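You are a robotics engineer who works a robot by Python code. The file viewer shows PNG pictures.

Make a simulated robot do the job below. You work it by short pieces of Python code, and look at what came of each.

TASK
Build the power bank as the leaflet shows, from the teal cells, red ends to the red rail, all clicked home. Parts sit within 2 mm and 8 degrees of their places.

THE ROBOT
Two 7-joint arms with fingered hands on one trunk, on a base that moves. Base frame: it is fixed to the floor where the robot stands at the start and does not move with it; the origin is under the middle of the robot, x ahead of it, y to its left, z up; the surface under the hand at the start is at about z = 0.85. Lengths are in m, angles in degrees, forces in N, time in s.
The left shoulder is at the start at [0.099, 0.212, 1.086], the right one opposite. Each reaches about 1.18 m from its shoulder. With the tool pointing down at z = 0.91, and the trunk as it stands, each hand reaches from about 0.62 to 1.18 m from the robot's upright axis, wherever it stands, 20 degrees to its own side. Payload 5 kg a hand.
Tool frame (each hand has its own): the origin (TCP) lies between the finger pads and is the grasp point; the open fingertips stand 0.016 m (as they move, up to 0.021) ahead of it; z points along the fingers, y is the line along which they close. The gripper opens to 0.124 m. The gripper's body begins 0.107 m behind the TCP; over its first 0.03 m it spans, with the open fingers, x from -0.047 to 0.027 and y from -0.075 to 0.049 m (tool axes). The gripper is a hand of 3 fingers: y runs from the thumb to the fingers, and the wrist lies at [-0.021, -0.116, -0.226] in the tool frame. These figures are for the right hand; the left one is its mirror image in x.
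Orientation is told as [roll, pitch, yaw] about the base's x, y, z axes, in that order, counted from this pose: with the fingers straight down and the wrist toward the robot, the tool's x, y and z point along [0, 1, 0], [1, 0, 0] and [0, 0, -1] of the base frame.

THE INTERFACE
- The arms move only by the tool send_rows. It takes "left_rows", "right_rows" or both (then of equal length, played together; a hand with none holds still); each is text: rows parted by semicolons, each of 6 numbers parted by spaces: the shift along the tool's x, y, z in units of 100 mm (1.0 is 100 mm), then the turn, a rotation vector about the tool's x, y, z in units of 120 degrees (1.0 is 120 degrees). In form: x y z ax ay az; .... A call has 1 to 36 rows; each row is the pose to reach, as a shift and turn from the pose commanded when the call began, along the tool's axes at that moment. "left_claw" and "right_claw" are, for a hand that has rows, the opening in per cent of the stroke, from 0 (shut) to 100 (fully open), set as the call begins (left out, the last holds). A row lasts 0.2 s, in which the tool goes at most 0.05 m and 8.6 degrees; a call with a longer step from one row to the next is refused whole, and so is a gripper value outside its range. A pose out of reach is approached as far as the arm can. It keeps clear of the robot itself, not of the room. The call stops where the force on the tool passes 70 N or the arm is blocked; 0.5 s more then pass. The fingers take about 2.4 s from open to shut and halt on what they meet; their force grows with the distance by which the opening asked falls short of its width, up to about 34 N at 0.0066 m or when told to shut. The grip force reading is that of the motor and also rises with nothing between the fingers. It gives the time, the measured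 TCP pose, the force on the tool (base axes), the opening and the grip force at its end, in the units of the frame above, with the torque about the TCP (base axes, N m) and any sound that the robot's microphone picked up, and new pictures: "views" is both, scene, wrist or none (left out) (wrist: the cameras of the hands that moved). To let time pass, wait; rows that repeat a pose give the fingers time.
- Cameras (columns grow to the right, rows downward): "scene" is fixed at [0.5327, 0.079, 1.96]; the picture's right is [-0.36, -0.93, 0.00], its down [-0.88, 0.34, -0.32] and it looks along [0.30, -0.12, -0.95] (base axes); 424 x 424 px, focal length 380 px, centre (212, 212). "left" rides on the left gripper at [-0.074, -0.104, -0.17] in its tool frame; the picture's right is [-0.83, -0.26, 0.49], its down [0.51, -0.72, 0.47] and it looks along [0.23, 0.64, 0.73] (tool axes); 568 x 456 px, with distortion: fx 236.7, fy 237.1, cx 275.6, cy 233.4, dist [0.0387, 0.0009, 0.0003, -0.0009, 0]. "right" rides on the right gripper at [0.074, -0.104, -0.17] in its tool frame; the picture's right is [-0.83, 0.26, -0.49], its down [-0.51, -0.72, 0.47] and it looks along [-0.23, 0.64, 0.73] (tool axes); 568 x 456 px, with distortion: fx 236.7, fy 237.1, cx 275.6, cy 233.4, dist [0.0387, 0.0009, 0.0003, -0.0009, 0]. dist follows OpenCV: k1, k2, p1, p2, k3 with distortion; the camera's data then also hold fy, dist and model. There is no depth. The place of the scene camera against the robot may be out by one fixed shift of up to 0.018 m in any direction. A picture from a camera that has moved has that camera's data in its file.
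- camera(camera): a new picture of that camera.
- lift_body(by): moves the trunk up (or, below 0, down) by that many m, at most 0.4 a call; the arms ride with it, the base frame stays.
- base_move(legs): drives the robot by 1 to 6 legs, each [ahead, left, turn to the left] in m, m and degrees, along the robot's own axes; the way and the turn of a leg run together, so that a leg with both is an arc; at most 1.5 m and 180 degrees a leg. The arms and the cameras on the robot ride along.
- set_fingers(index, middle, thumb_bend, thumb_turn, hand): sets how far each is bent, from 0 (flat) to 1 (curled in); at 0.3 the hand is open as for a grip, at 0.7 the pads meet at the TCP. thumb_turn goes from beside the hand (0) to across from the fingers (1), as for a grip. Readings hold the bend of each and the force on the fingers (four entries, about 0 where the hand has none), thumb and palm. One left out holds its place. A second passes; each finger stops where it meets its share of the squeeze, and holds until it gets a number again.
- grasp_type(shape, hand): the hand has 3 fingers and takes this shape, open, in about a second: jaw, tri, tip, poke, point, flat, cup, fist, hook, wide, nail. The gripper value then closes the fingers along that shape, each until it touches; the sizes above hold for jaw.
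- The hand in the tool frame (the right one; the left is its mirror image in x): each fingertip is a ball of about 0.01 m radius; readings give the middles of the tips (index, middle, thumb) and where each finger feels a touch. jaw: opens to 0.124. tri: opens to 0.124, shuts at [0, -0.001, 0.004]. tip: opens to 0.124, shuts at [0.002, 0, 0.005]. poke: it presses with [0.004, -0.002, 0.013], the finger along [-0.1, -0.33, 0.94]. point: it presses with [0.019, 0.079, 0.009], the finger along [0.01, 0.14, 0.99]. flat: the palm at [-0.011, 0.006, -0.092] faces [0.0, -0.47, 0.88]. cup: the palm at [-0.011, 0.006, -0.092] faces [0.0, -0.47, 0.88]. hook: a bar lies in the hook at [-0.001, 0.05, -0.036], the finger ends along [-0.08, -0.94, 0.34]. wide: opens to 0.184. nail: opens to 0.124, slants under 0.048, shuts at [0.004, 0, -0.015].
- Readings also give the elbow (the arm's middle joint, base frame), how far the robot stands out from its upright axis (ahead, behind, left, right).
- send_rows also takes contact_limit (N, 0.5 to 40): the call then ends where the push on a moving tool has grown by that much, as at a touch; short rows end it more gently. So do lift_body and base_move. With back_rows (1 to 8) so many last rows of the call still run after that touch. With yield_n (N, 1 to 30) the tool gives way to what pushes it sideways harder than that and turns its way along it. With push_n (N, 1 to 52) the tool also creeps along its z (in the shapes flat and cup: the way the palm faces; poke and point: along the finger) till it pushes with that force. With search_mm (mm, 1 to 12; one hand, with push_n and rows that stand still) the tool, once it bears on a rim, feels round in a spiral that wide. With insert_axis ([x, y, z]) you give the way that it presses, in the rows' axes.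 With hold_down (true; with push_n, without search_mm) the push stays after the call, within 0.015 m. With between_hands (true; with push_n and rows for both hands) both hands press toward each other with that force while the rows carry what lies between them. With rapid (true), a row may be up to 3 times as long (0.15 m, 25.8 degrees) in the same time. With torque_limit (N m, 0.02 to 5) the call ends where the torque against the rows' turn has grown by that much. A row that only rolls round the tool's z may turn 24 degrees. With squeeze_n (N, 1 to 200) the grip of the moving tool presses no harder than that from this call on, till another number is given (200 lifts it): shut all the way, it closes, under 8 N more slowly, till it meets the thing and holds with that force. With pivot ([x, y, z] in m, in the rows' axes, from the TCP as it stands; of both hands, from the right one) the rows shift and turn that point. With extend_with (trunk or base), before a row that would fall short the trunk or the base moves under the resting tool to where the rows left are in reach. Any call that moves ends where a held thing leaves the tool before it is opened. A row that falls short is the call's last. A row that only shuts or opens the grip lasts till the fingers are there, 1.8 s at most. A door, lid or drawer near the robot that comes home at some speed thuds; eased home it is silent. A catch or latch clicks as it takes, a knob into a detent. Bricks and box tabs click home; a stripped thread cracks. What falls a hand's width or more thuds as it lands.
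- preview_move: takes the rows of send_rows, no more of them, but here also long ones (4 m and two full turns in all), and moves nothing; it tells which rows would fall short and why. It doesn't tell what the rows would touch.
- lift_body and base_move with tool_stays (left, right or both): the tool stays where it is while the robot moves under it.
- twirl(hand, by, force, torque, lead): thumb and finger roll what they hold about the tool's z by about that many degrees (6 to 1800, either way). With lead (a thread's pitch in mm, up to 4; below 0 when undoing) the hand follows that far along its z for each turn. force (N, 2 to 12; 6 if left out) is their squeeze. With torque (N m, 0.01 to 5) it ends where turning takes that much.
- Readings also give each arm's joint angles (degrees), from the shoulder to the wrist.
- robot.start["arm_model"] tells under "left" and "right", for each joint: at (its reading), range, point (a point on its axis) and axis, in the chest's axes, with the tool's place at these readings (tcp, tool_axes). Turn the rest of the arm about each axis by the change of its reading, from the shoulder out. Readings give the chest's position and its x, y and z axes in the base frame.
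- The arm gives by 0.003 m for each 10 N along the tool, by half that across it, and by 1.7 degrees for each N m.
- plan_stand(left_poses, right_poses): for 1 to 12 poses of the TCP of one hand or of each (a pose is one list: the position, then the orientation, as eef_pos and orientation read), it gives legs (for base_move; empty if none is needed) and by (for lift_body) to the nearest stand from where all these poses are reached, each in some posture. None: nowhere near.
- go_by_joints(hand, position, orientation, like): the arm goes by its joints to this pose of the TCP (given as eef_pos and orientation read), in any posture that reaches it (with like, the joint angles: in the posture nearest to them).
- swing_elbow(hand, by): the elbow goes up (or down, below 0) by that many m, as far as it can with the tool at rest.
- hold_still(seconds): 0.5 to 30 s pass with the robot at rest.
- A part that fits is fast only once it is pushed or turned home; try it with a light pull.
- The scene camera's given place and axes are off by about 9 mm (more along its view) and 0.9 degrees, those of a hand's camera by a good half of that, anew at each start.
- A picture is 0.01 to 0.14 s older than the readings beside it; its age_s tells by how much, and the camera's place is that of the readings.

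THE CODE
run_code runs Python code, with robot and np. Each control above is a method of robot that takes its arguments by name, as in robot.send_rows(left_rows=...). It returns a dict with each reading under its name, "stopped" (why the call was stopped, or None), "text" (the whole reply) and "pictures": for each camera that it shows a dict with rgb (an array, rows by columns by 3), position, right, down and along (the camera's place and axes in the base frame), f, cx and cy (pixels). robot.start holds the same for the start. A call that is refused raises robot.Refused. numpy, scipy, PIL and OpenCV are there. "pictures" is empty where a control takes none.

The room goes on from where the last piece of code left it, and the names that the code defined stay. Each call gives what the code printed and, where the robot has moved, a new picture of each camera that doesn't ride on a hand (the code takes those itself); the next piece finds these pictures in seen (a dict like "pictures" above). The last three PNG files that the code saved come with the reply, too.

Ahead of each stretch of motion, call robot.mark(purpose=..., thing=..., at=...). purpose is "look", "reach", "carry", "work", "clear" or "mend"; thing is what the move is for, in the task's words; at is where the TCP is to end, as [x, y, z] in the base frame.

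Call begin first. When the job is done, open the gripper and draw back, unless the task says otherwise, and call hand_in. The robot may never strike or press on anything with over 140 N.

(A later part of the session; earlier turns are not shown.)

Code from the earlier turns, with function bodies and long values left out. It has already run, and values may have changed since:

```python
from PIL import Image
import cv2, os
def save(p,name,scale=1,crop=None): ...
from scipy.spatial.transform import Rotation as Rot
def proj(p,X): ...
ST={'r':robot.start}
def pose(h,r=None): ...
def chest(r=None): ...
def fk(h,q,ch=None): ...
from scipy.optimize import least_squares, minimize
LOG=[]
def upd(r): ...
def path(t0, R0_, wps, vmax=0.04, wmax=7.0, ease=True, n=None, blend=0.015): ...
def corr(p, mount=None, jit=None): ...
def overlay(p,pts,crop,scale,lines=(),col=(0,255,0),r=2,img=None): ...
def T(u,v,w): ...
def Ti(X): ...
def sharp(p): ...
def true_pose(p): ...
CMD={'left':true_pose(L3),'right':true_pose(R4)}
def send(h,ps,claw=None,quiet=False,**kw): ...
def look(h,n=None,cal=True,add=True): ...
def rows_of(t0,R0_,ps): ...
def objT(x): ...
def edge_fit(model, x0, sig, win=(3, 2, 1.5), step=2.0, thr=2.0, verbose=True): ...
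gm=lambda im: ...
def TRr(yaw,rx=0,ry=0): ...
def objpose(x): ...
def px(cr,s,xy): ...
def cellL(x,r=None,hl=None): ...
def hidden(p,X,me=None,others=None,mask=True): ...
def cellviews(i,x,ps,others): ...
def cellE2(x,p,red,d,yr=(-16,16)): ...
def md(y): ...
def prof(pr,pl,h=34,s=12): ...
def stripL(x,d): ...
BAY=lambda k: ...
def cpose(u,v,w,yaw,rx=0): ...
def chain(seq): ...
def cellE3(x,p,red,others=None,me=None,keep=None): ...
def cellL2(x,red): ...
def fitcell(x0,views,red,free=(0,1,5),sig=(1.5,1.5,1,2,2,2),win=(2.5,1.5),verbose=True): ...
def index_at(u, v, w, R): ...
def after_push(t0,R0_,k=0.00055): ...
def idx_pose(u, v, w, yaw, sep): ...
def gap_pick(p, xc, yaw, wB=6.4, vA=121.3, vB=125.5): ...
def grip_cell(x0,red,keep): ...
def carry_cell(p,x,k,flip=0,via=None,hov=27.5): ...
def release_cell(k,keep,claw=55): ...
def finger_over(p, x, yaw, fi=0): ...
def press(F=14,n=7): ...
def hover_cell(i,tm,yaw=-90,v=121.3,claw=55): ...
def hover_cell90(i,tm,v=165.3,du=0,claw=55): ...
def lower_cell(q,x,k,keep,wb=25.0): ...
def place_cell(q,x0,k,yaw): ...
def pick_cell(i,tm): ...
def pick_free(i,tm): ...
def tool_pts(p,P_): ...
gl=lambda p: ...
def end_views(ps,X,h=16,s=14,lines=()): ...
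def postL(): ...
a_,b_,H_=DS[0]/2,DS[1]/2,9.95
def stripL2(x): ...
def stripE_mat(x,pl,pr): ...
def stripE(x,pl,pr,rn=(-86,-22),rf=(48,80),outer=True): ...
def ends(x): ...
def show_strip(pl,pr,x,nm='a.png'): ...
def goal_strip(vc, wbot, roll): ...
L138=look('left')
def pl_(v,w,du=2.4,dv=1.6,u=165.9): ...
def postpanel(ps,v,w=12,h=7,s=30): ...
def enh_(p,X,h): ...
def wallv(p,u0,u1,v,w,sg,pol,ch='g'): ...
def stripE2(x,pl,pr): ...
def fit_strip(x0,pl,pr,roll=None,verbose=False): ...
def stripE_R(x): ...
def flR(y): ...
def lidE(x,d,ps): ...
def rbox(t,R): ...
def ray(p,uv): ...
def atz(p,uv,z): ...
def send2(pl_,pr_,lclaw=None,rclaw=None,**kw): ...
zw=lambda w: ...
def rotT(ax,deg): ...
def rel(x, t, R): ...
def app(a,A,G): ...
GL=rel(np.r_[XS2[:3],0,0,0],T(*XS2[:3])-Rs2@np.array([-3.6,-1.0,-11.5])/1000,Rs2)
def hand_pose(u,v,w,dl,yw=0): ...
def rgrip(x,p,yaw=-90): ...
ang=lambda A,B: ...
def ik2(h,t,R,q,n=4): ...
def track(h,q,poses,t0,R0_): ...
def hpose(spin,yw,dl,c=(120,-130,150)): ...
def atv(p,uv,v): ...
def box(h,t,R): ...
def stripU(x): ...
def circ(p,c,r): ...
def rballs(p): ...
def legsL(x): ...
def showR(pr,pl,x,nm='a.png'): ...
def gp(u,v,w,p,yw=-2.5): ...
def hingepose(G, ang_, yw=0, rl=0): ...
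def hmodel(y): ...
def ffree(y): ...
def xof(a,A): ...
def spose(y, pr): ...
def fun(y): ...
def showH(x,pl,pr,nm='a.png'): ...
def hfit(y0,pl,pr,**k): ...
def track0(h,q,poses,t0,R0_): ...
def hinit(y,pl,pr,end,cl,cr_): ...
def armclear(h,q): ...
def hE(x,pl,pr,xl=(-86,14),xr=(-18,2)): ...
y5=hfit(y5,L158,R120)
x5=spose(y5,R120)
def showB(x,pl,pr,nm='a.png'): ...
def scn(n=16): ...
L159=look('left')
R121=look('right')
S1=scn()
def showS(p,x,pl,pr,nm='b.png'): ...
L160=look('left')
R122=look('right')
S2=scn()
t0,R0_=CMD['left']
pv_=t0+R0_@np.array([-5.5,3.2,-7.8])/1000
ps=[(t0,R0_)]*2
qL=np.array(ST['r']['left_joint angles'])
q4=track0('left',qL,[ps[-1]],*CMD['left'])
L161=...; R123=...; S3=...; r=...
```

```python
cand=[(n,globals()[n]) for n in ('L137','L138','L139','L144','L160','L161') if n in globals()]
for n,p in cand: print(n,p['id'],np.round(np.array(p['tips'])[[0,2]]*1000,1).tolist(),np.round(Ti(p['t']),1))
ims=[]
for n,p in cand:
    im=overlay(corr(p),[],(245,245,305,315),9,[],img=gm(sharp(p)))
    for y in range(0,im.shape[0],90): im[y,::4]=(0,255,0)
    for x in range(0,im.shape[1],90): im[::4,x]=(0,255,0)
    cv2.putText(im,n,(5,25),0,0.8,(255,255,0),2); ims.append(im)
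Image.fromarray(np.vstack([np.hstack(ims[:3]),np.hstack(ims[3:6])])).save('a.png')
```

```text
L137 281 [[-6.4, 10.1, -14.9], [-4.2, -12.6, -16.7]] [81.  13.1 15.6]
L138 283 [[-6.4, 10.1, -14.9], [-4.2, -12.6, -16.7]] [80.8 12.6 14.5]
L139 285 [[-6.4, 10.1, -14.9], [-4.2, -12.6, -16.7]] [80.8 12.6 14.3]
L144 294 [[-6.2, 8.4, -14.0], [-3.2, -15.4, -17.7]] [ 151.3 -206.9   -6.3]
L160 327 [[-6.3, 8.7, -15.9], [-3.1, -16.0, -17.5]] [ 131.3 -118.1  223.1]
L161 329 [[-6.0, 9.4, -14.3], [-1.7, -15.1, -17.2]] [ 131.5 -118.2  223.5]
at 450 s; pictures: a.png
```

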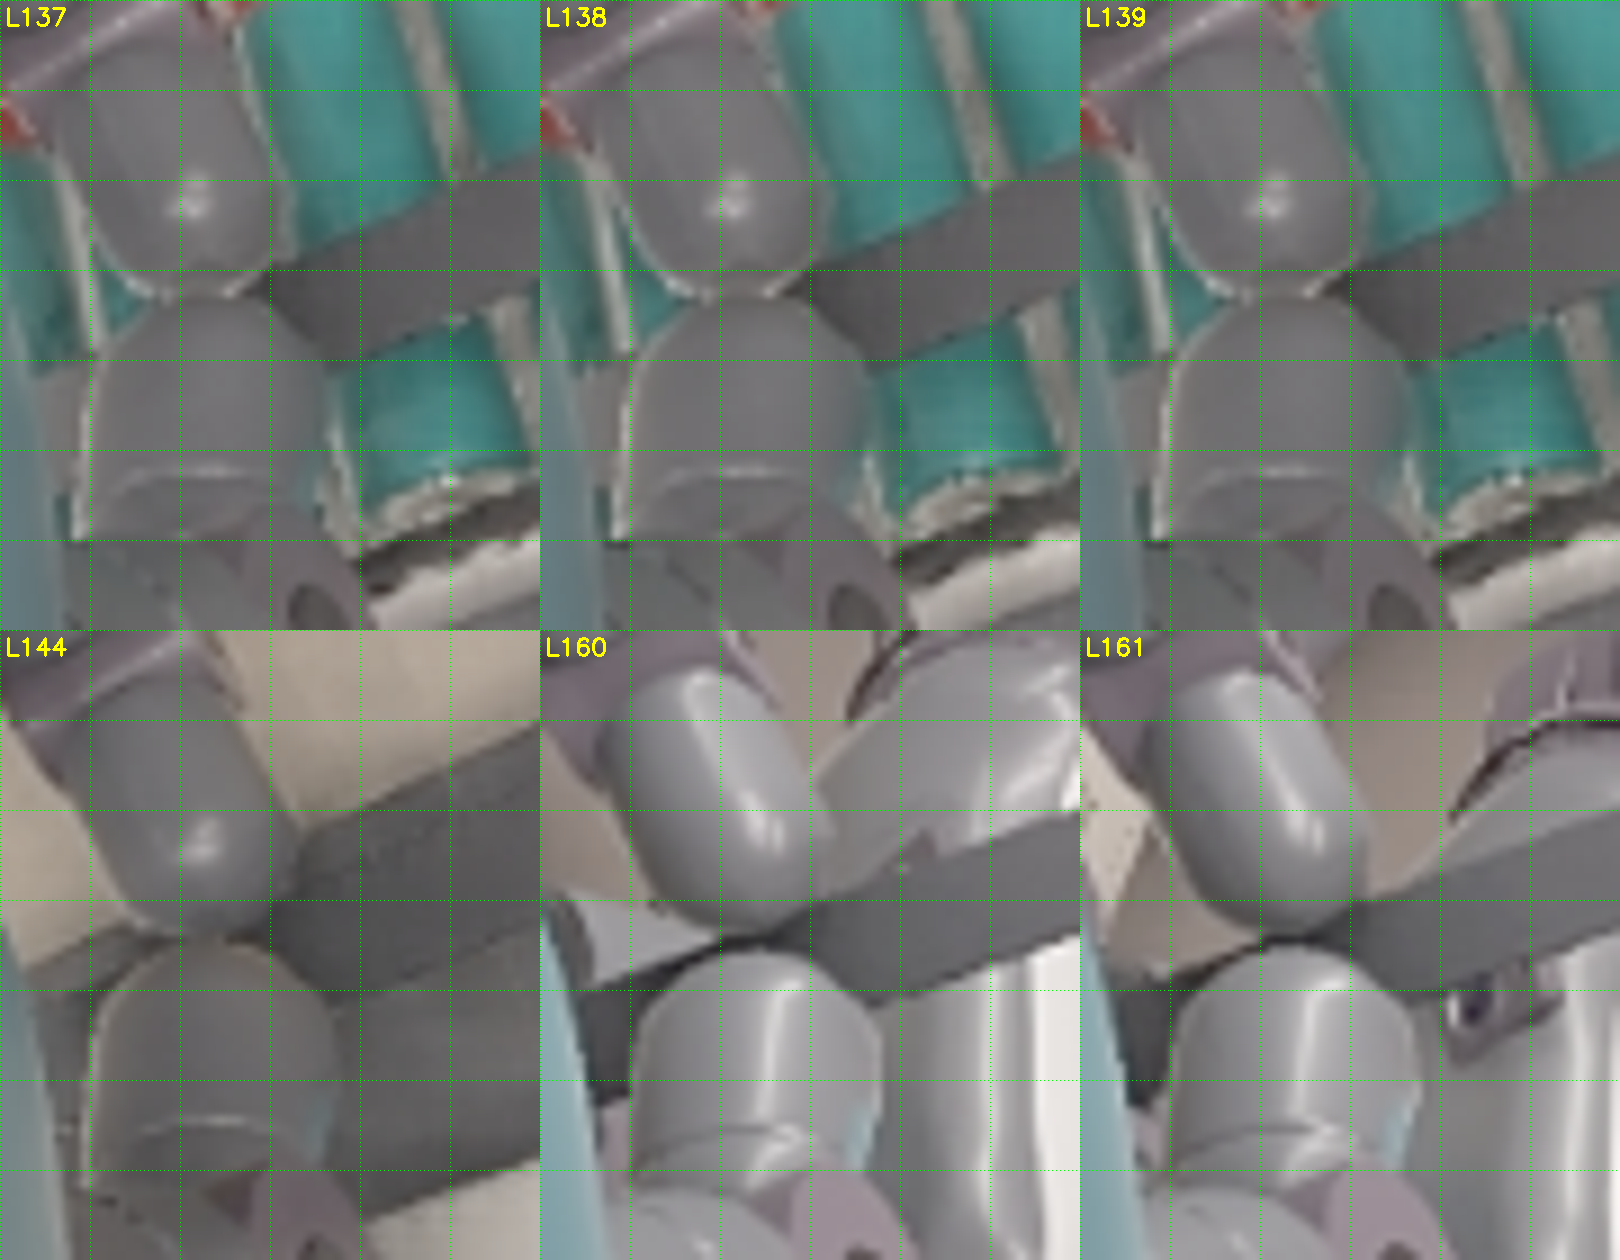

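```python
t0,R0_=CMD['left']; tg=t0+R0_@np.array([0,0.8,2.7])/1000
r=send('left',[(t0,R0_)]*3+[(tg,R0_)]*2,claw=12,squeeze_n=5)
print(r['left_fingertips'],r['right_opening'],r['right_finger forces'])
L162=look('left'); R124=look('right'); S4=scn()
Image.fromarray(np.hstack([overlay(p,[],(245,155,290,200),13,[]) for p in (S1,S3,S4)])).save('b.png')
Image.fromarray(np.vstack([np.hstack([overlay(corr(p),[],(232,215,392,315),4,[],img=gm(sharp(p))) for p in (L159,L161,L162)]),np.hstack([overlay(corr(p),[],(335,295,415,345),8,[],img=gm(sharp(p))) for p in (R121,R123,R124)])])).save('a.png')
for p in (L159,L160,L161,L162): print(np.round(Ti(true_pose(p)[0]),1),np.round(Ti(p['t']),1))
```

```text
t 452.2 stop: None | left T [ 132.5 -121.4  223.2] z 1.0908 [-91.0, -15.7, -23.9] F [-0.5, 0.0, -1.0] open 0.0155 g 0.0 [0.1, 0.1, 0.1, 0.1, 0.0, 0.0]
   > right_touch: [[0.0021, 0.0054, 0.0044], -, [0.0011, -0.0063, 0.0046]]
[[-0.0055, 0.0183, -0.0146], [0.0116, -0.0041, -0.0568], [-0.0022, -0.017, -0.0174]] 0.01 [3.8, 0.0, 0.0, 0.0, 4.0, 0.0]
pic 331 left 6 0 med 0.06 jit [ 0.65 -0.12  0.13] [-0.02 -0.08  0.03] sd [0.44 0.69 0.55] | T [ 133.15 -121.44  223.78] [-91.02 -15.8  -23.87] | true-cmd [ 0.   -0.51 -0.39] [ 0.02 -0.28 -0.17]
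pic 332 right 116 0 med 0.12 jit [ 1.54 -2.36 -0.99] [0.23 0.1  0.12] sd [0.08 0.09 0.08] | T [ 163.55 -123.94  146.81] [-69.25  14.9  153.47] | true-cmd [ 0.43 -2.44 -0.18] [0.59 0.19 0.17]
[ 132.  -118.3  223.2] [ 131.1 -118.3  223.1]
[ 132.2 -118.1  223.3] [ 131.3 -118.1  223.1]
[ 132.6 -117.5  223.5] [ 131.5 -118.2  223.5]
[ 133.1 -121.4  223.8] [ 132.5 -121.4  223.7]
at 452 s; pictures: scene, b.png, a.png
```

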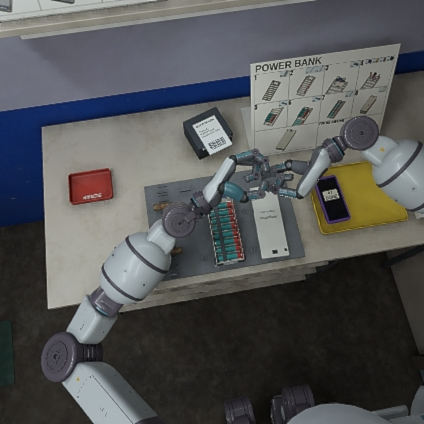

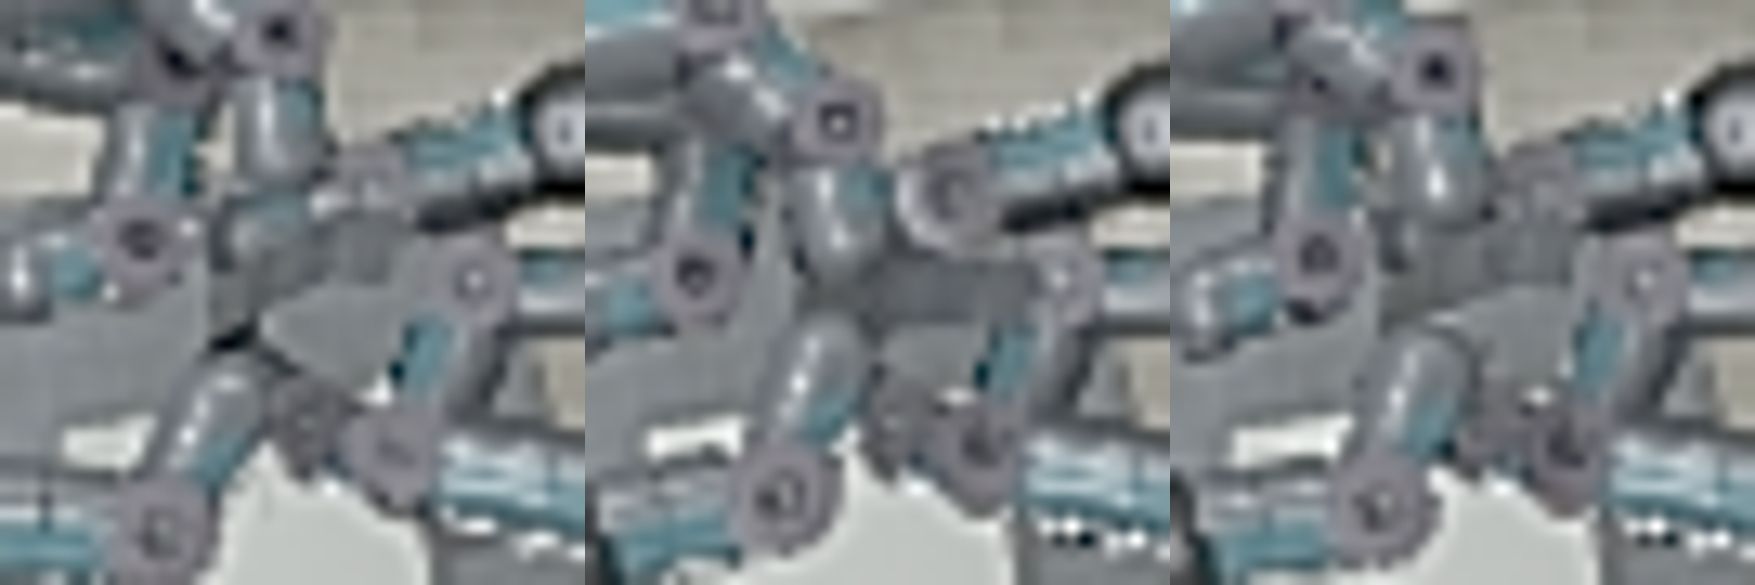

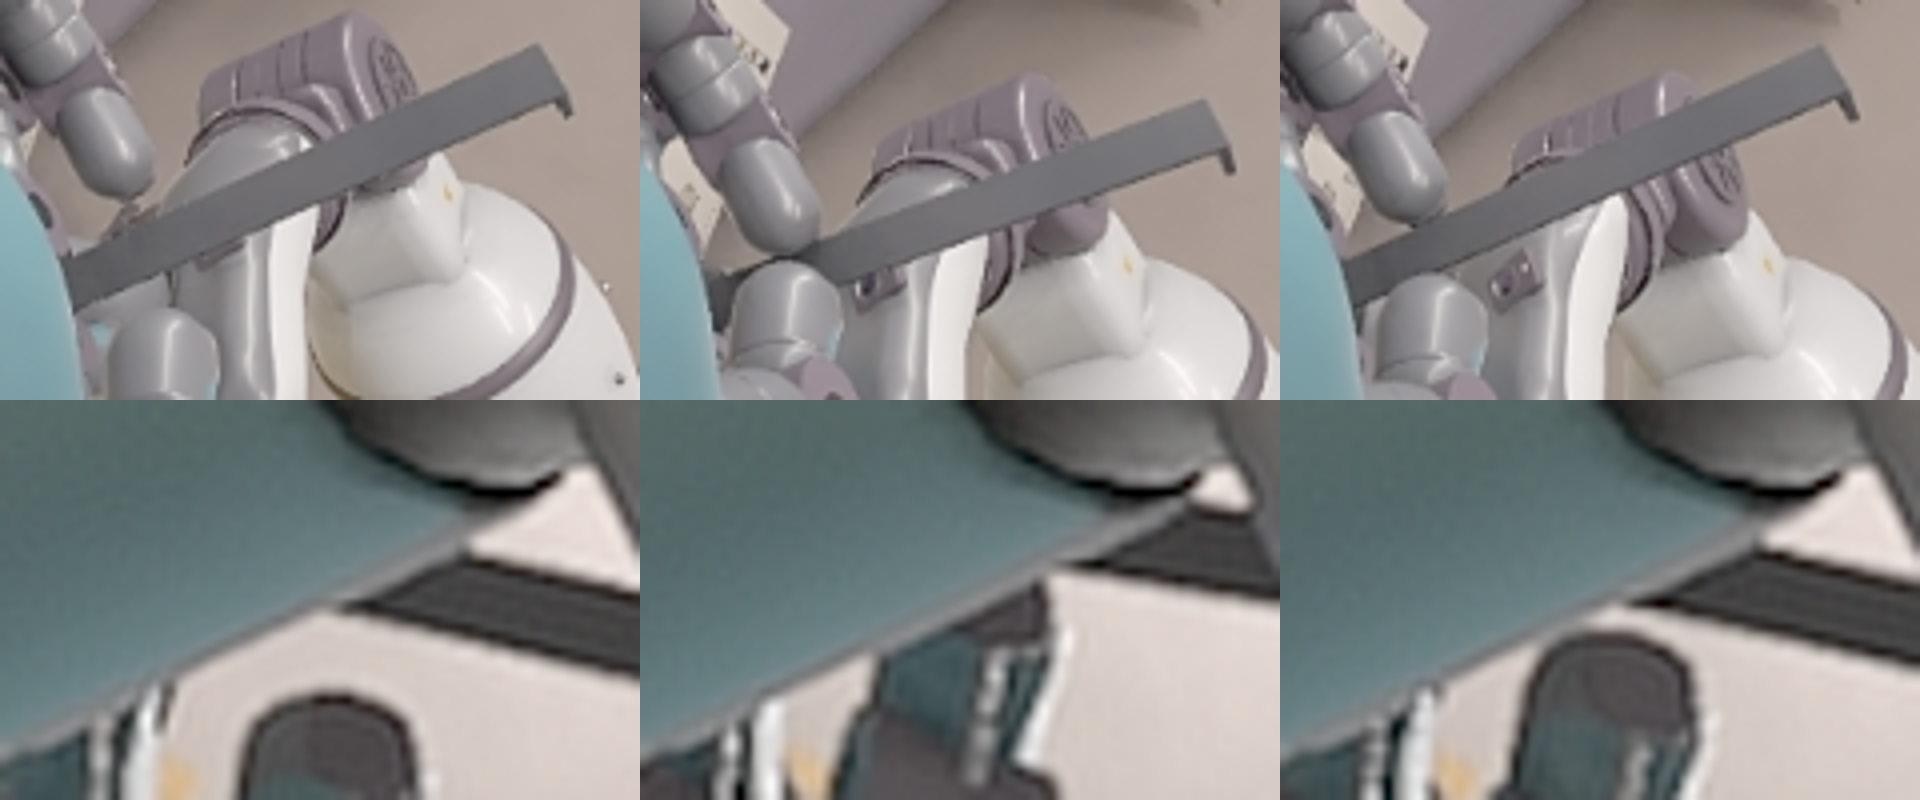

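```python
def fitY(pl,pr,S,leg,y0):
    # hinge angles from the left camera's edges plus the free leg's middle in the scene picture
    y=hfit0(y0,pl,pr); 
    f=objT(spose(y,pr)); ql=corr(pl); e_=proj(ql,np.array([f((-a_,0,0)),f((0,0,0))])); d=e_[1]-e_[0]; n=np.array([-d[1],d[0]])/np.linalg.norm(d)
    def fun(z):
        yy=y.copy(); yy[4:]=z; f=objT(spose(yy,pr)); uv=proj(ql,np.array([f((-a_,0,0)),f((0,0,0))]))
        return np.r_[((uv-e_)@n)/0.5,(proj(S,f((-a_,0,-5)))-px((245,155),13,leg))/0.3]
    o_=least_squares(fun,y[4:]); y[4:]=o_.x; x=spose(y,pr); a,A=objpose(x); t,R=true_pose(pl)
    print(np.round(y,1),np.round(o_.fun,1),'top centre in left tool',np.round(R.T@(a-t)*1000,1),'turn',np.round(np.degrees(Rot.from_matrix(R.T@app(a,A,GL)[1]).as_rotvec()),1)); return y
def hfit0(y0,pl,pr): return edge_fit(lambda y:hE(spose(y,pr),pl,None,xl=(-86,-8)),y0,[.3,.3,.3,3,5,3],win=(4,2,1.5),thr=5,verbose=False)
ya=fitY(L159,R121,S1,(363,247),y5)
yb=hinit(y5,L161,R123,(376.5*2-1,246.5*2),(560,568),(820,631)); yb=fitY(L161,R123,S3,(424,293),np.r_[y5[:4],-10,-4.5])
yc=fitY(L162,R124,S4,(376,252),y5)
Image.fromarray(np.hstack([overlay(p,[],(245,155,290,200),13,legsL(spose(y,pr))) for p,y,pr in ((S1,ya,R121),(S3,yb,R123),(S4,yc,R124))])).save('b.png')
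showB(spose(yb,R123),L161,R123)
```

```text
[ 0.8  0.9 -1.5 -0.5 -7.5 -2.4] [-1.1 -0.5 -0.8 -2.3] top centre in left tool [ -3.3   0.9 -11.5] turn [ 1.3  1.7 -0.2]
[ -7.1 -13.5  -3.8] [-0.6  0.2 -2.3 -2.  -0.5]
[  0.6   0.9  -1.5  -1.  -11.1  -4.8] [-1.1 -0.4 -1.  -2.1] top centre in left tool [-2.8 -1.7 -5. ] turn [8.2 5.3 1.9]
[ 0.3  1.  -1.6 -0.9 -8.1 -2.7] [-1.3 -0.5 -1.3 -2.4] top centre in left tool [ -3.6   0.2 -13. ] turn [ 8.6  2.3 -0.1]
at 452 s; pictures: b.png, a.png
```

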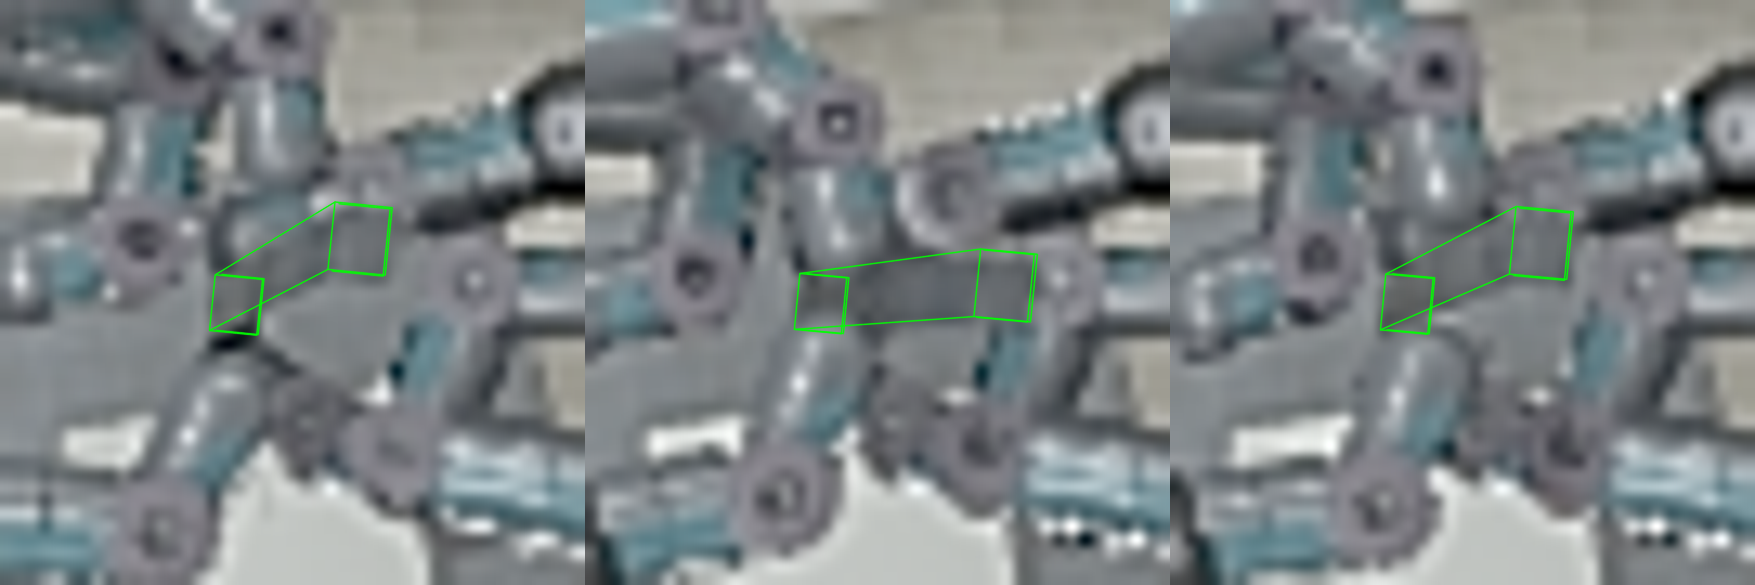

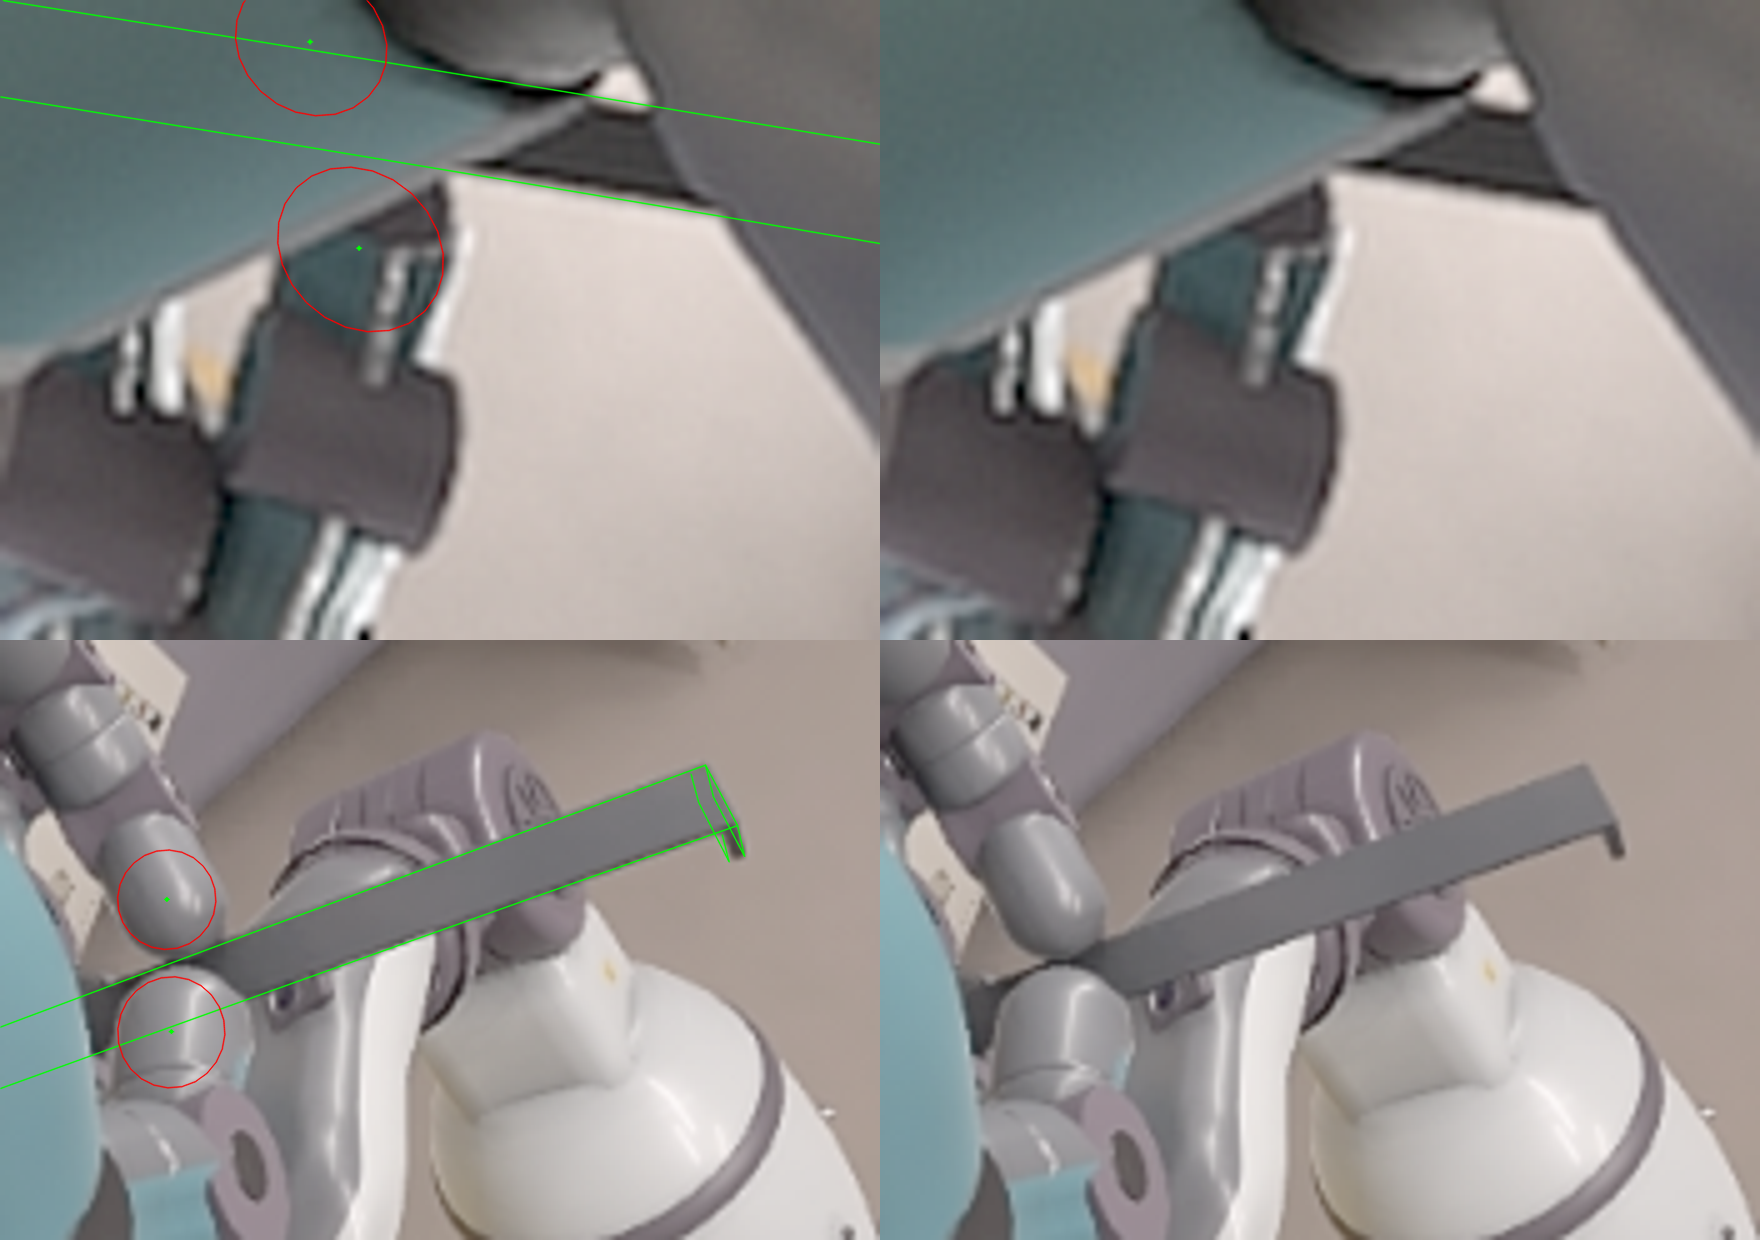

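```python
def prt(r): print(r['time_s'],np.round(np.array(r['left_fingertips'])[[0,2]]*1000,1).tolist(),'open',r['left_opening'],'g',r['left_gripper_force'],r['left_finger forces'],[None if a is None else np.round(np.array(a)*1000,1).tolist() for a in LOG[-1].get('left_touch',[])],'R',r['right_opening'],r['right_finger forces'])
r=send('left',[CMD['left']]*3,claw=0,squeeze_n=5,quiet=True); prt(r)
r=upd(robot.hold_still(seconds=1.5)); prt(r)
L163=look('left'); R125=look('right')
def cmpF(cand):
    ims=[]
    for n,p in cand:
        im=overlay(corr(p),[],(245,245,305,315),9,[],img=gm(sharp(p)))
        for y in range(0,im.shape[0],90): im[y,::4]=(0,255,0)
        for x in range(0,im.shape[1],90): im[::4,x]=(0,255,0)
        cv2.putText(im,n,(5,25),0,0.8,(255,255,0),2); ims.append(im)
    Image.fromarray(np.hstack(ims)).save('a.png')
cmpF([('good',L138),('before',L161),('now',L163)])
```

```text
453.5 [[-5.9, 12.6, -14.5], [-2.5, -14.9, -15.8]] open 0.0072 g 5.2 [3.6, 0.1, 0.0, 0.1, 3.7, 0.0] [[-4.7, 6.3, -13.3], None, [-3.9, -6.1, -14.1]] R 0.01 [3.8, 0.0, 0.1, 0.1, 3.9, 0.1]
455.0 [[-5.9, 12.6, -14.5], [-2.5, -14.9, -15.8]] open 0.0071 g 4.8 [3.5, 0.1, 0.1, 0.0, 3.6, 0.0] [[-5.4, 6.8, -13.1], None, [-3.8, -6.2, -13.7]] R 0.01 [3.9, 0.0, 0.1, 0.1, 4.0, 0.0]
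pic 333 left 6 0 med 0.07 jit [ 0.65 -0.12  0.16] [-0.02 -0.08  0.03] sd [0.44 0.69 0.55] | T [ 133.06 -121.09  223.81] [-91.02 -15.8  -23.86] | true-cmd [-0.08 -0.17 -0.36] [ 0.02 -0.29 -0.16]
pic 334 right 113 0 med 0.11 jit [ 1.52 -2.26 -1.02] [0.19 0.08 0.13] sd [0.09 0.09 0.08] | T [ 163.38 -123.72  146.93] [-69.22  14.95 153.48] | true-cmd [ 0.26 -2.22 -0.06] [0.55 0.16 0.17]
at 455 s; pictures: scene, a.png
```

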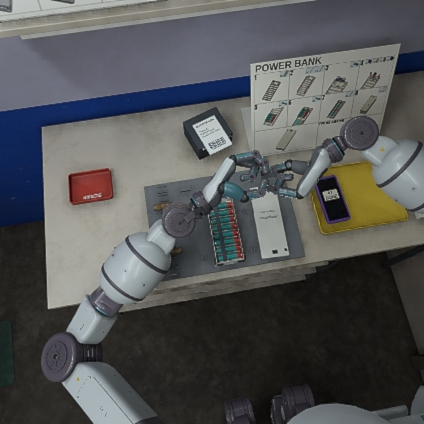

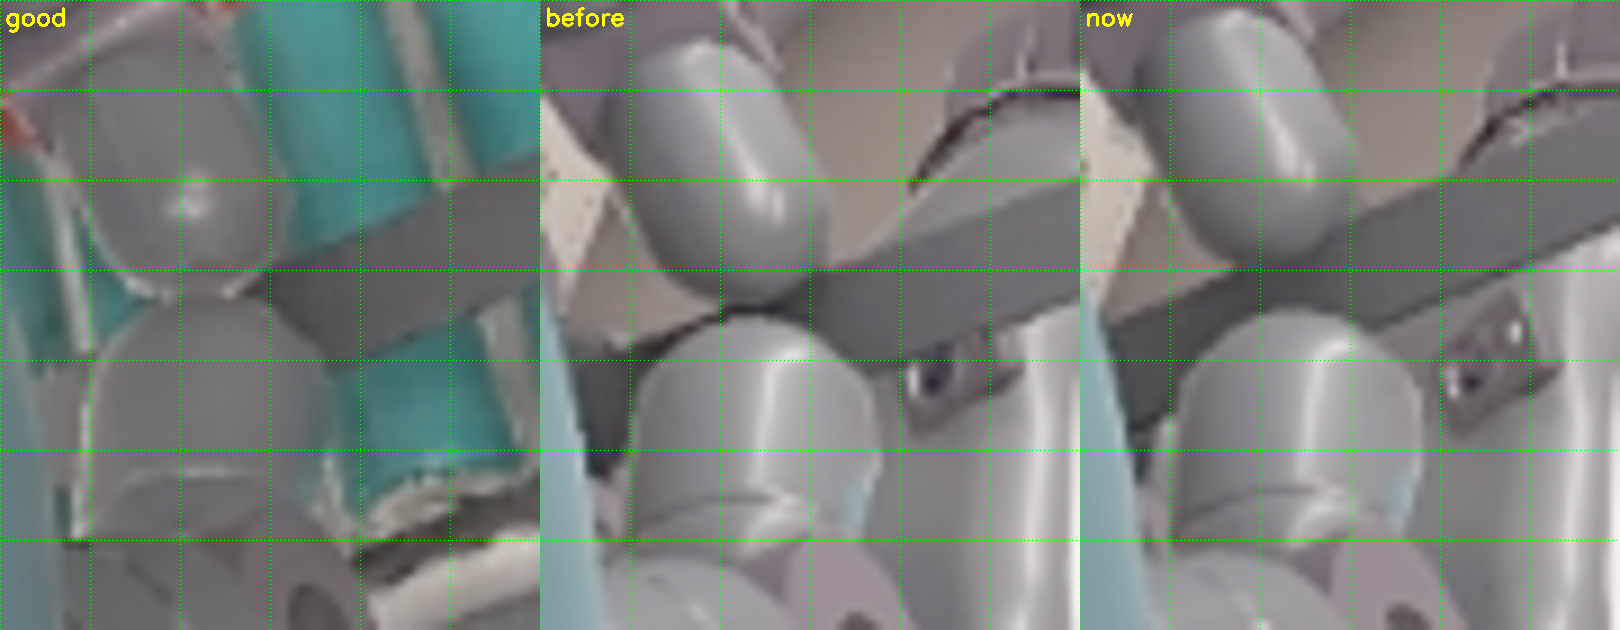

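```python
r=send('left',[CMD['left']]*4,squeeze_n=12,quiet=True); prt(r)
for i in range(3):
    z=np.mean([LOG[-1]['left_touch'][k][2] for k in (0,2)])*1000
    if z>-11.5: break
    r=upd(robot.hold_still(seconds=0.8)); prt(r)
L164=look('left'); cmpF([('good',L138),('before',L163),('now',L164)])
```

```text
456.1 [[-5.8, 10.9, -15.1], [-2.2, -14.1, -17.0]] open 0.0045 g 4.6 [10.0, 0.0, 0.0, 0.1, 12.4, 0.0] [[-3.1, 5.4, -7.2], None, [-5.7, -7.6, -8.3]] R 0.01 [3.8, 0.0, 0.0, 0.0, 4.0, 0.0]
pic 335 left 6 0 med 0.10 jit [ 0.77 -0.14  0.09] [-0.02 -0.09  0.04] sd [0.44 0.69 0.55] | T [ 133.17 -121.01  223.74] [-91.   -15.74 -23.85] | true-cmd [ 0.03 -0.09 -0.43] [ 0.07 -0.24 -0.14]
at 456 s; pictures: scene, a.png
```

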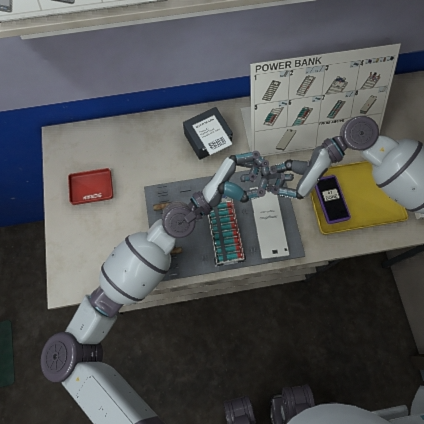

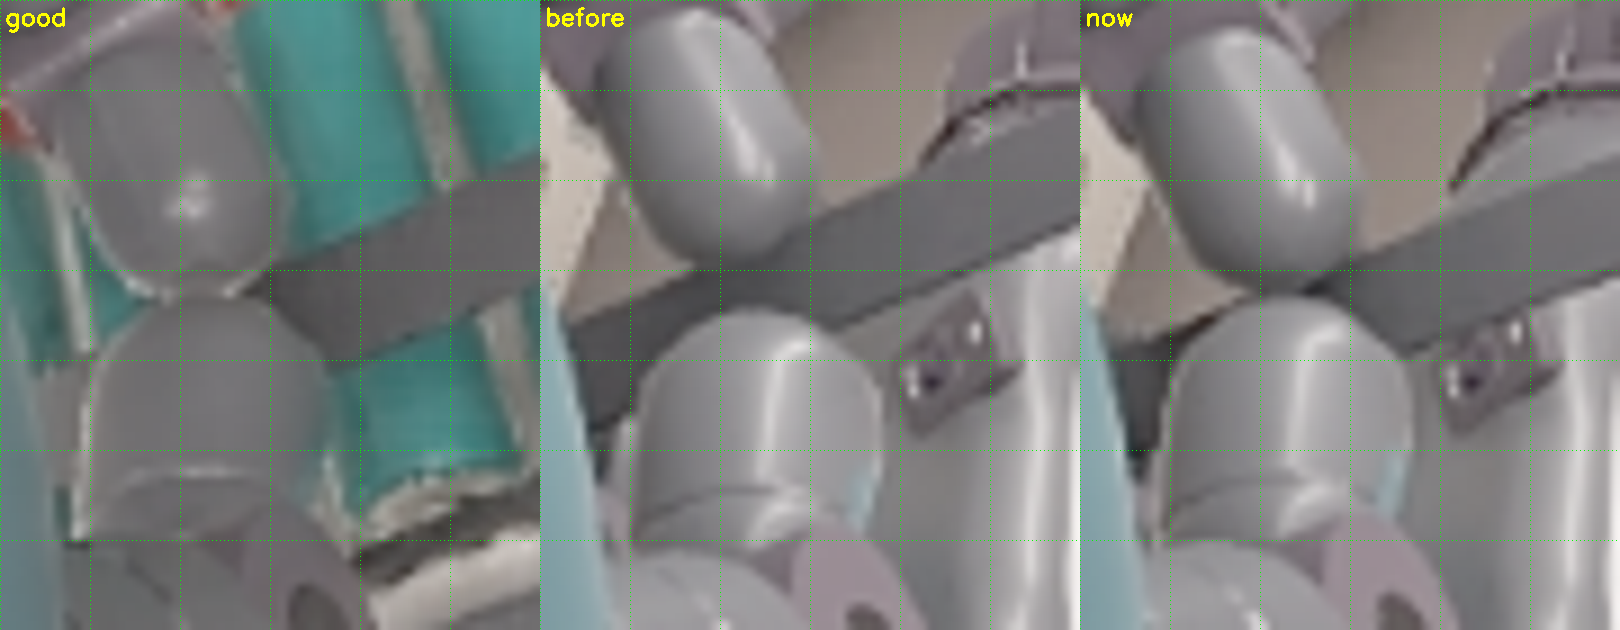

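```python
from matplotlib.path import Path as MP
```

```text
Traceback (most recent call last):
  File "code303", line 1, in <module>
    from matplotlib.path import Path as MP
ModuleNotFoundError: No module named 'matplotlib'
at 456 s; pictures: none, as the robot has not moved
```

```python
MK=np.zeros((456,568),np.uint8); cv2.fillPoly(MK,[(np.array([(545,530),(680,365),(740,338),(900,400),(1136,450),(1136,900),(900,745),(810,620),(650,712),(520,660)])/2).astype(np.int32)],1)
MK=cv2.dilate(MK,np.ones((21,21),np.uint8))
t_,R_=R125['t'],R125['R']; CAMREL=(R_.T@(R125['position']-t_),[R_.T@R125[k] for k in ('right','down','along')])
def camat(t,R):
    p={k:R125[k] for k in ('f','fy','cx','cy','dist')}; p.update(position=t+R@CAMREL[0],right=R@CAMREL[1][0],down=R@CAMREL[1][1],along=R@CAMREL[1][2]); return p
PT=T(np.array([-25,-25,215,215,95,95]),np.array([-45,45,-45,45,-45,45]),np.array([10,20,10,25,10,20]))
tr,Rr=CMD['right']; rng=np.random.default_rng(1); out=[]
for i in range(6000):
    rv=rng.normal(size=3)*22; R=Rot.from_rotvec(np.radians(rv)).as_matrix()@Rr
    c=T(rng.uniform(40,260),rng.uniform(-400,-250),rng.uniform(130,330)); t=c-R@CAMREL[0]
    B=box('right',t,R)
    if B[:,1].max()>-255 or B[:,2].min()<60 or ((303+0.53*(B[:,2]+11))-B[:,0]).min()<45: continue
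    uv=proj(camat(t,R),PT)
    if uv.min()<12 or uv[:,0].max()>556 or uv[:,1].max()>444: continue
    if MK[uv[:,1].astype(int),uv[:,0].astype(int)].any(): continue
    d=np.linalg.norm(c-T(120,0,15))*1000; el=np.degrees(np.arctan2(Ti(c)[2],-Ti(c)[1]))
    out.append((d+np.linalg.norm(rv)*1.0+2*abs(el-35),t,R,d,el,np.linalg.norm(rv)))
out.sort(key=lambda a:a[0]); qR=np.array(ST['r']['right_joint angles']); CH=chest(); print(len(out),qR)
for s,t,R,d,el,tn in out[:8]:
    q2,m,e,dq=track('right',qR,[(t,R)],tr,Rr); B=box('right',t,R)
    print(round(s),'d',round(d),'el',round(el),'turn',round(tn),'TCP',np.round(Ti(t)),'cam',np.round(B[-2]),'box',np.round(B.min(0)),np.round(B.max(0)),np.round(q2).astype(int),m,e,np.round(fk('right',q2)[2][3],2),np.round(proj(camat(t,R),PT[[0,2]])).tolist())
```

```text
0 [121.8  46.7 -78.   88.9 -33.4  73.   19.1]
at 456 s; pictures: none, as the robot has not moved
```

```python
out=[]
for i in range(20000):
    rv=rng.normal(size=3)*35; R=Rot.from_rotvec(np.radians(rv)).as_matrix()@Rr
    c=T(rng.uniform(20,280),rng.uniform(-460,-220),rng.uniform(130,350)); t=c-R@CAMREL[0]
    if Ti(t)[1]>-255 or Ti(t)[2]<60: continue
    B=box('right',t,R)
    if B[:-2,1].max()>-250 or B[:,2].min()<50 or ((303+0.53*(B[:,2]+11))-B[:,0]).min()<45: continue
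    uv=proj(camat(t,R),PT)
    if uv.min()<12 or uv[:,0].max()>556 or uv[:,1].max()>444: continue
    if MK[uv[:,1].astype(int),uv[:,0].astype(int)].any(): continue
    d=np.linalg.norm(c-T(120,0,15))*1000; el=np.degrees(np.arctan2(Ti(c)[2],-Ti(c)[1]))
    out.append((d+np.linalg.norm(rv)*1.0+1.5*abs(el-35),t,R,d,el,np.linalg.norm(rv)))
out.sort(key=lambda a:a[0]); print(len(out))
for s,t,R,d,el,tn in out[:10]:
    q2,m,e,dq=track('right',qR,[(t,R)],tr,Rr); B=box('right',t,R)
    print(round(s),'d',round(d),'el',round(el),'turn',round(tn),'TCP',np.round(Ti(t)),'cam',np.round(B[-2]),'box',np.round(B.min(0)),np.round(B.max(0)),np.round(q2).astype(int),m,e,np.round(fk('right',q2)[2][3],2),np.round(proj(camat(t,R),PT[[0,2]])).tolist())
```

```text
76
525 d 482 el 21 turn 21 TCP [ 102. -263.  200.] cam [ 199. -449.  172.] box [  17. -495.  154.] [ 199. -262.  277.] [117  56 -71  85 -19  95   0] 20 0.0 [ 0.4  -0.66  1.06] [[196.0, 203.0], [62.0, 302.0]]
530 d 474 el 20 turn 34 TCP [  21. -268.  142.] cam [ 130. -449.  167.] box [ -62. -491.   78.] [ 130. -271.  252.] [113  67 -70 103 -31  85 -18] 30 0.0 [ 0.31 -0.7   1.06] [[217.0, 254.0], [40.0, 320.0]]
531 d 470 el 32 turn 58 TCP [  92. -276.  132.] cam [ 225. -393.  250.] box [  29. -423.   72.] [ 225. -253.  330.] [128  55 -81  91 -51 101 -30] 14 0.1 [ 0.41 -0.66  1.11] [[249.0, 324.0], [86.0, 347.0]]
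536 d 499 el 24 turn 21 TCP [ 155. -256.  225.] cam [ 246. -446.  198.] box [  66. -492.  175.] [ 246. -252.  301.] [119  51 -70  76 -21  95  -1] 20 0.0 [ 0.43 -0.64  1.07] [[216.0, 173.0], [99.0, 247.0]]
539 d 482 el 33 turn 54 TCP [ 108. -274.  150.] cam [ 242. -396.  261.] box [  42. -424.   91.] [ 242. -252.  345.] [130  53 -82  87 -49 103 -28] 12 0.1 [ 0.42 -0.65  1.12] [[252.0, 310.0], [102.0, 337.0]]
540 d 482 el 22 turn 39 TCP [ 107. -275.  171.] cam [ 246. -436.  177.] box [  33. -491.  109.] [ 246. -280.  265.] [118  53 -72  80 -28 104 -22] 11 0.1 [ 0.42 -0.65  1.06] [[219.0, 233.0], [68.0, 283.0]]
541 d 461 el 27 turn 67 TCP [  70. -264.  205.] cam [ 227. -407.  204.] box [   6. -494.  107.] [ 227. -254.  270.] [109  56 -62  86 -24  99 -48] 16 0.0 [ 0.39 -0.66  1.02] [[225.0, 181.0], [50.0, 126.0]]
541 d 502 el 27 turn 26 TCP [  45. -260.  200.] cam [ 126. -455.  227.] box [ -54. -485.  139.] [ 126. -252.  318.] [119  67 -70 103 -31  82  -5] 33 0.0 [ 0.32 -0.7   1.08] [[227.0, 221.0], [86.0, 284.0]]
541 d 486 el 20 turn 32 TCP [ 102. -282.  132.] cam [ 228. -450.  163.] box [  27. -486.   74.] [ 228. -278.  259.] [119  56 -76  84 -33 100 -16] 15 0.0 [ 0.4  -0.66  1.07] [[241.0, 265.0], [105.0, 339.0]]
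541 d 489 el 25 turn 38 TCP [  47. -258.  186.] cam [ 140. -448.  209.] box [ -45. -491.  119.] [ 140. -255.  286.] [114  67 -67 103 -31  80 -19] 35 0.0 [ 0.31 -0.7   1.06] [[236.0, 217.0], [85.0, 251.0]]
at 456 s; pictures: none, as the robot has not moved
```

```python
_,tO,RO,*_=out[2]
tr,Rr=CMD['right']; tl,Rl=CMD['left']
psr=[(tr,Rr)]*3+path(tr,Rr,[(tr-Rr[:,2]*0.035,Rr,0.014),(tO,RO)],0.035,7.5,True,None)
Rh=TRr(-86,0); th=T(80.7,-16.5,25)
psl=[(tl,Rl)]*6+path(tl,Rl,[(T(95,-45,105),Rh),(T(81,-17.5,45),Rh,0.025),(th,Rh,0.01)],0.03,7.0,True,None); psl+=[psl[-1]]
n=max(len(psl),len(psr)); pad=lambda a:a+[a[-1]]*(n-len(a))
print(n,[round(min(Ti(t+R@np.array([s*0.092,0,0.003]))[2] for s in (-1,1))) for t,R in psl])
pr=robot.preview_move(left_rows=rows_of(tl,Rl,pad(psl)),right_rows=rows_of(tr,Rr,pad(psr))); print(pr['text'][:200])
if 'every row is in reach' in pr['text']:
    robot.mark(purpose='carry',thing='right strip',at=[float(a) for a in T(80.7,-16.5,12)])
    r=upd(robot.send_rows(right_rows=rows_of(tr,Rr,psr[:6]),right_claw=22)); CMD['right']=pose('right') if r['stopped'] else psr[5]
    print(r['stopped']); prt(r)
    L165=look('left'); save(L165,'b.png',2); cmpF([('good',L138),('before',L164),('now',L165)])
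```

```text
28 [136, 136, 136, 136, 136, 136, 132, 126, 121, 116, 113, 110, 108, 106, 105, 104, 104, 103, 103, 103, 102, 95, 74, 52, 37, 27, 22, 22]
every row is in reach
left fingertips at the last pose, as now bent (base frame): [[0.804, -0.092, 0.908], [0.823, -0.079, 0.959], [0.809, -0.068, 0.91]]
right fingertips at the last pose, as now bent
None
458.8 [[-5.8, 10.9, -15.1], [-2.2, -14.1, -17.0]] open 0.0045 g 4.9 [11.0, 0.0, 0.0, 0.1, 8.2, 0.0] [[-2.1, 4.0, -8.0], None, [-6.1, -7.2, -7.4]] R 0.0286 [0.1, 0.0, 0.0, 0.1, 0.0, 0.0]
pic 336 left 6 0 med 0.08 jit [ 0.67 -0.12  0.13] [-0.02 -0.08  0.03] sd [0.44 0.69 0.55] | T [ 133.05 -121.14  223.78] [-91.02 -15.8  -23.86] | true-cmd [-0.09 -0.22 -0.39] [ 0.02 -0.29 -0.15]
at 459 s; pictures: scene, b.png, a.png
```

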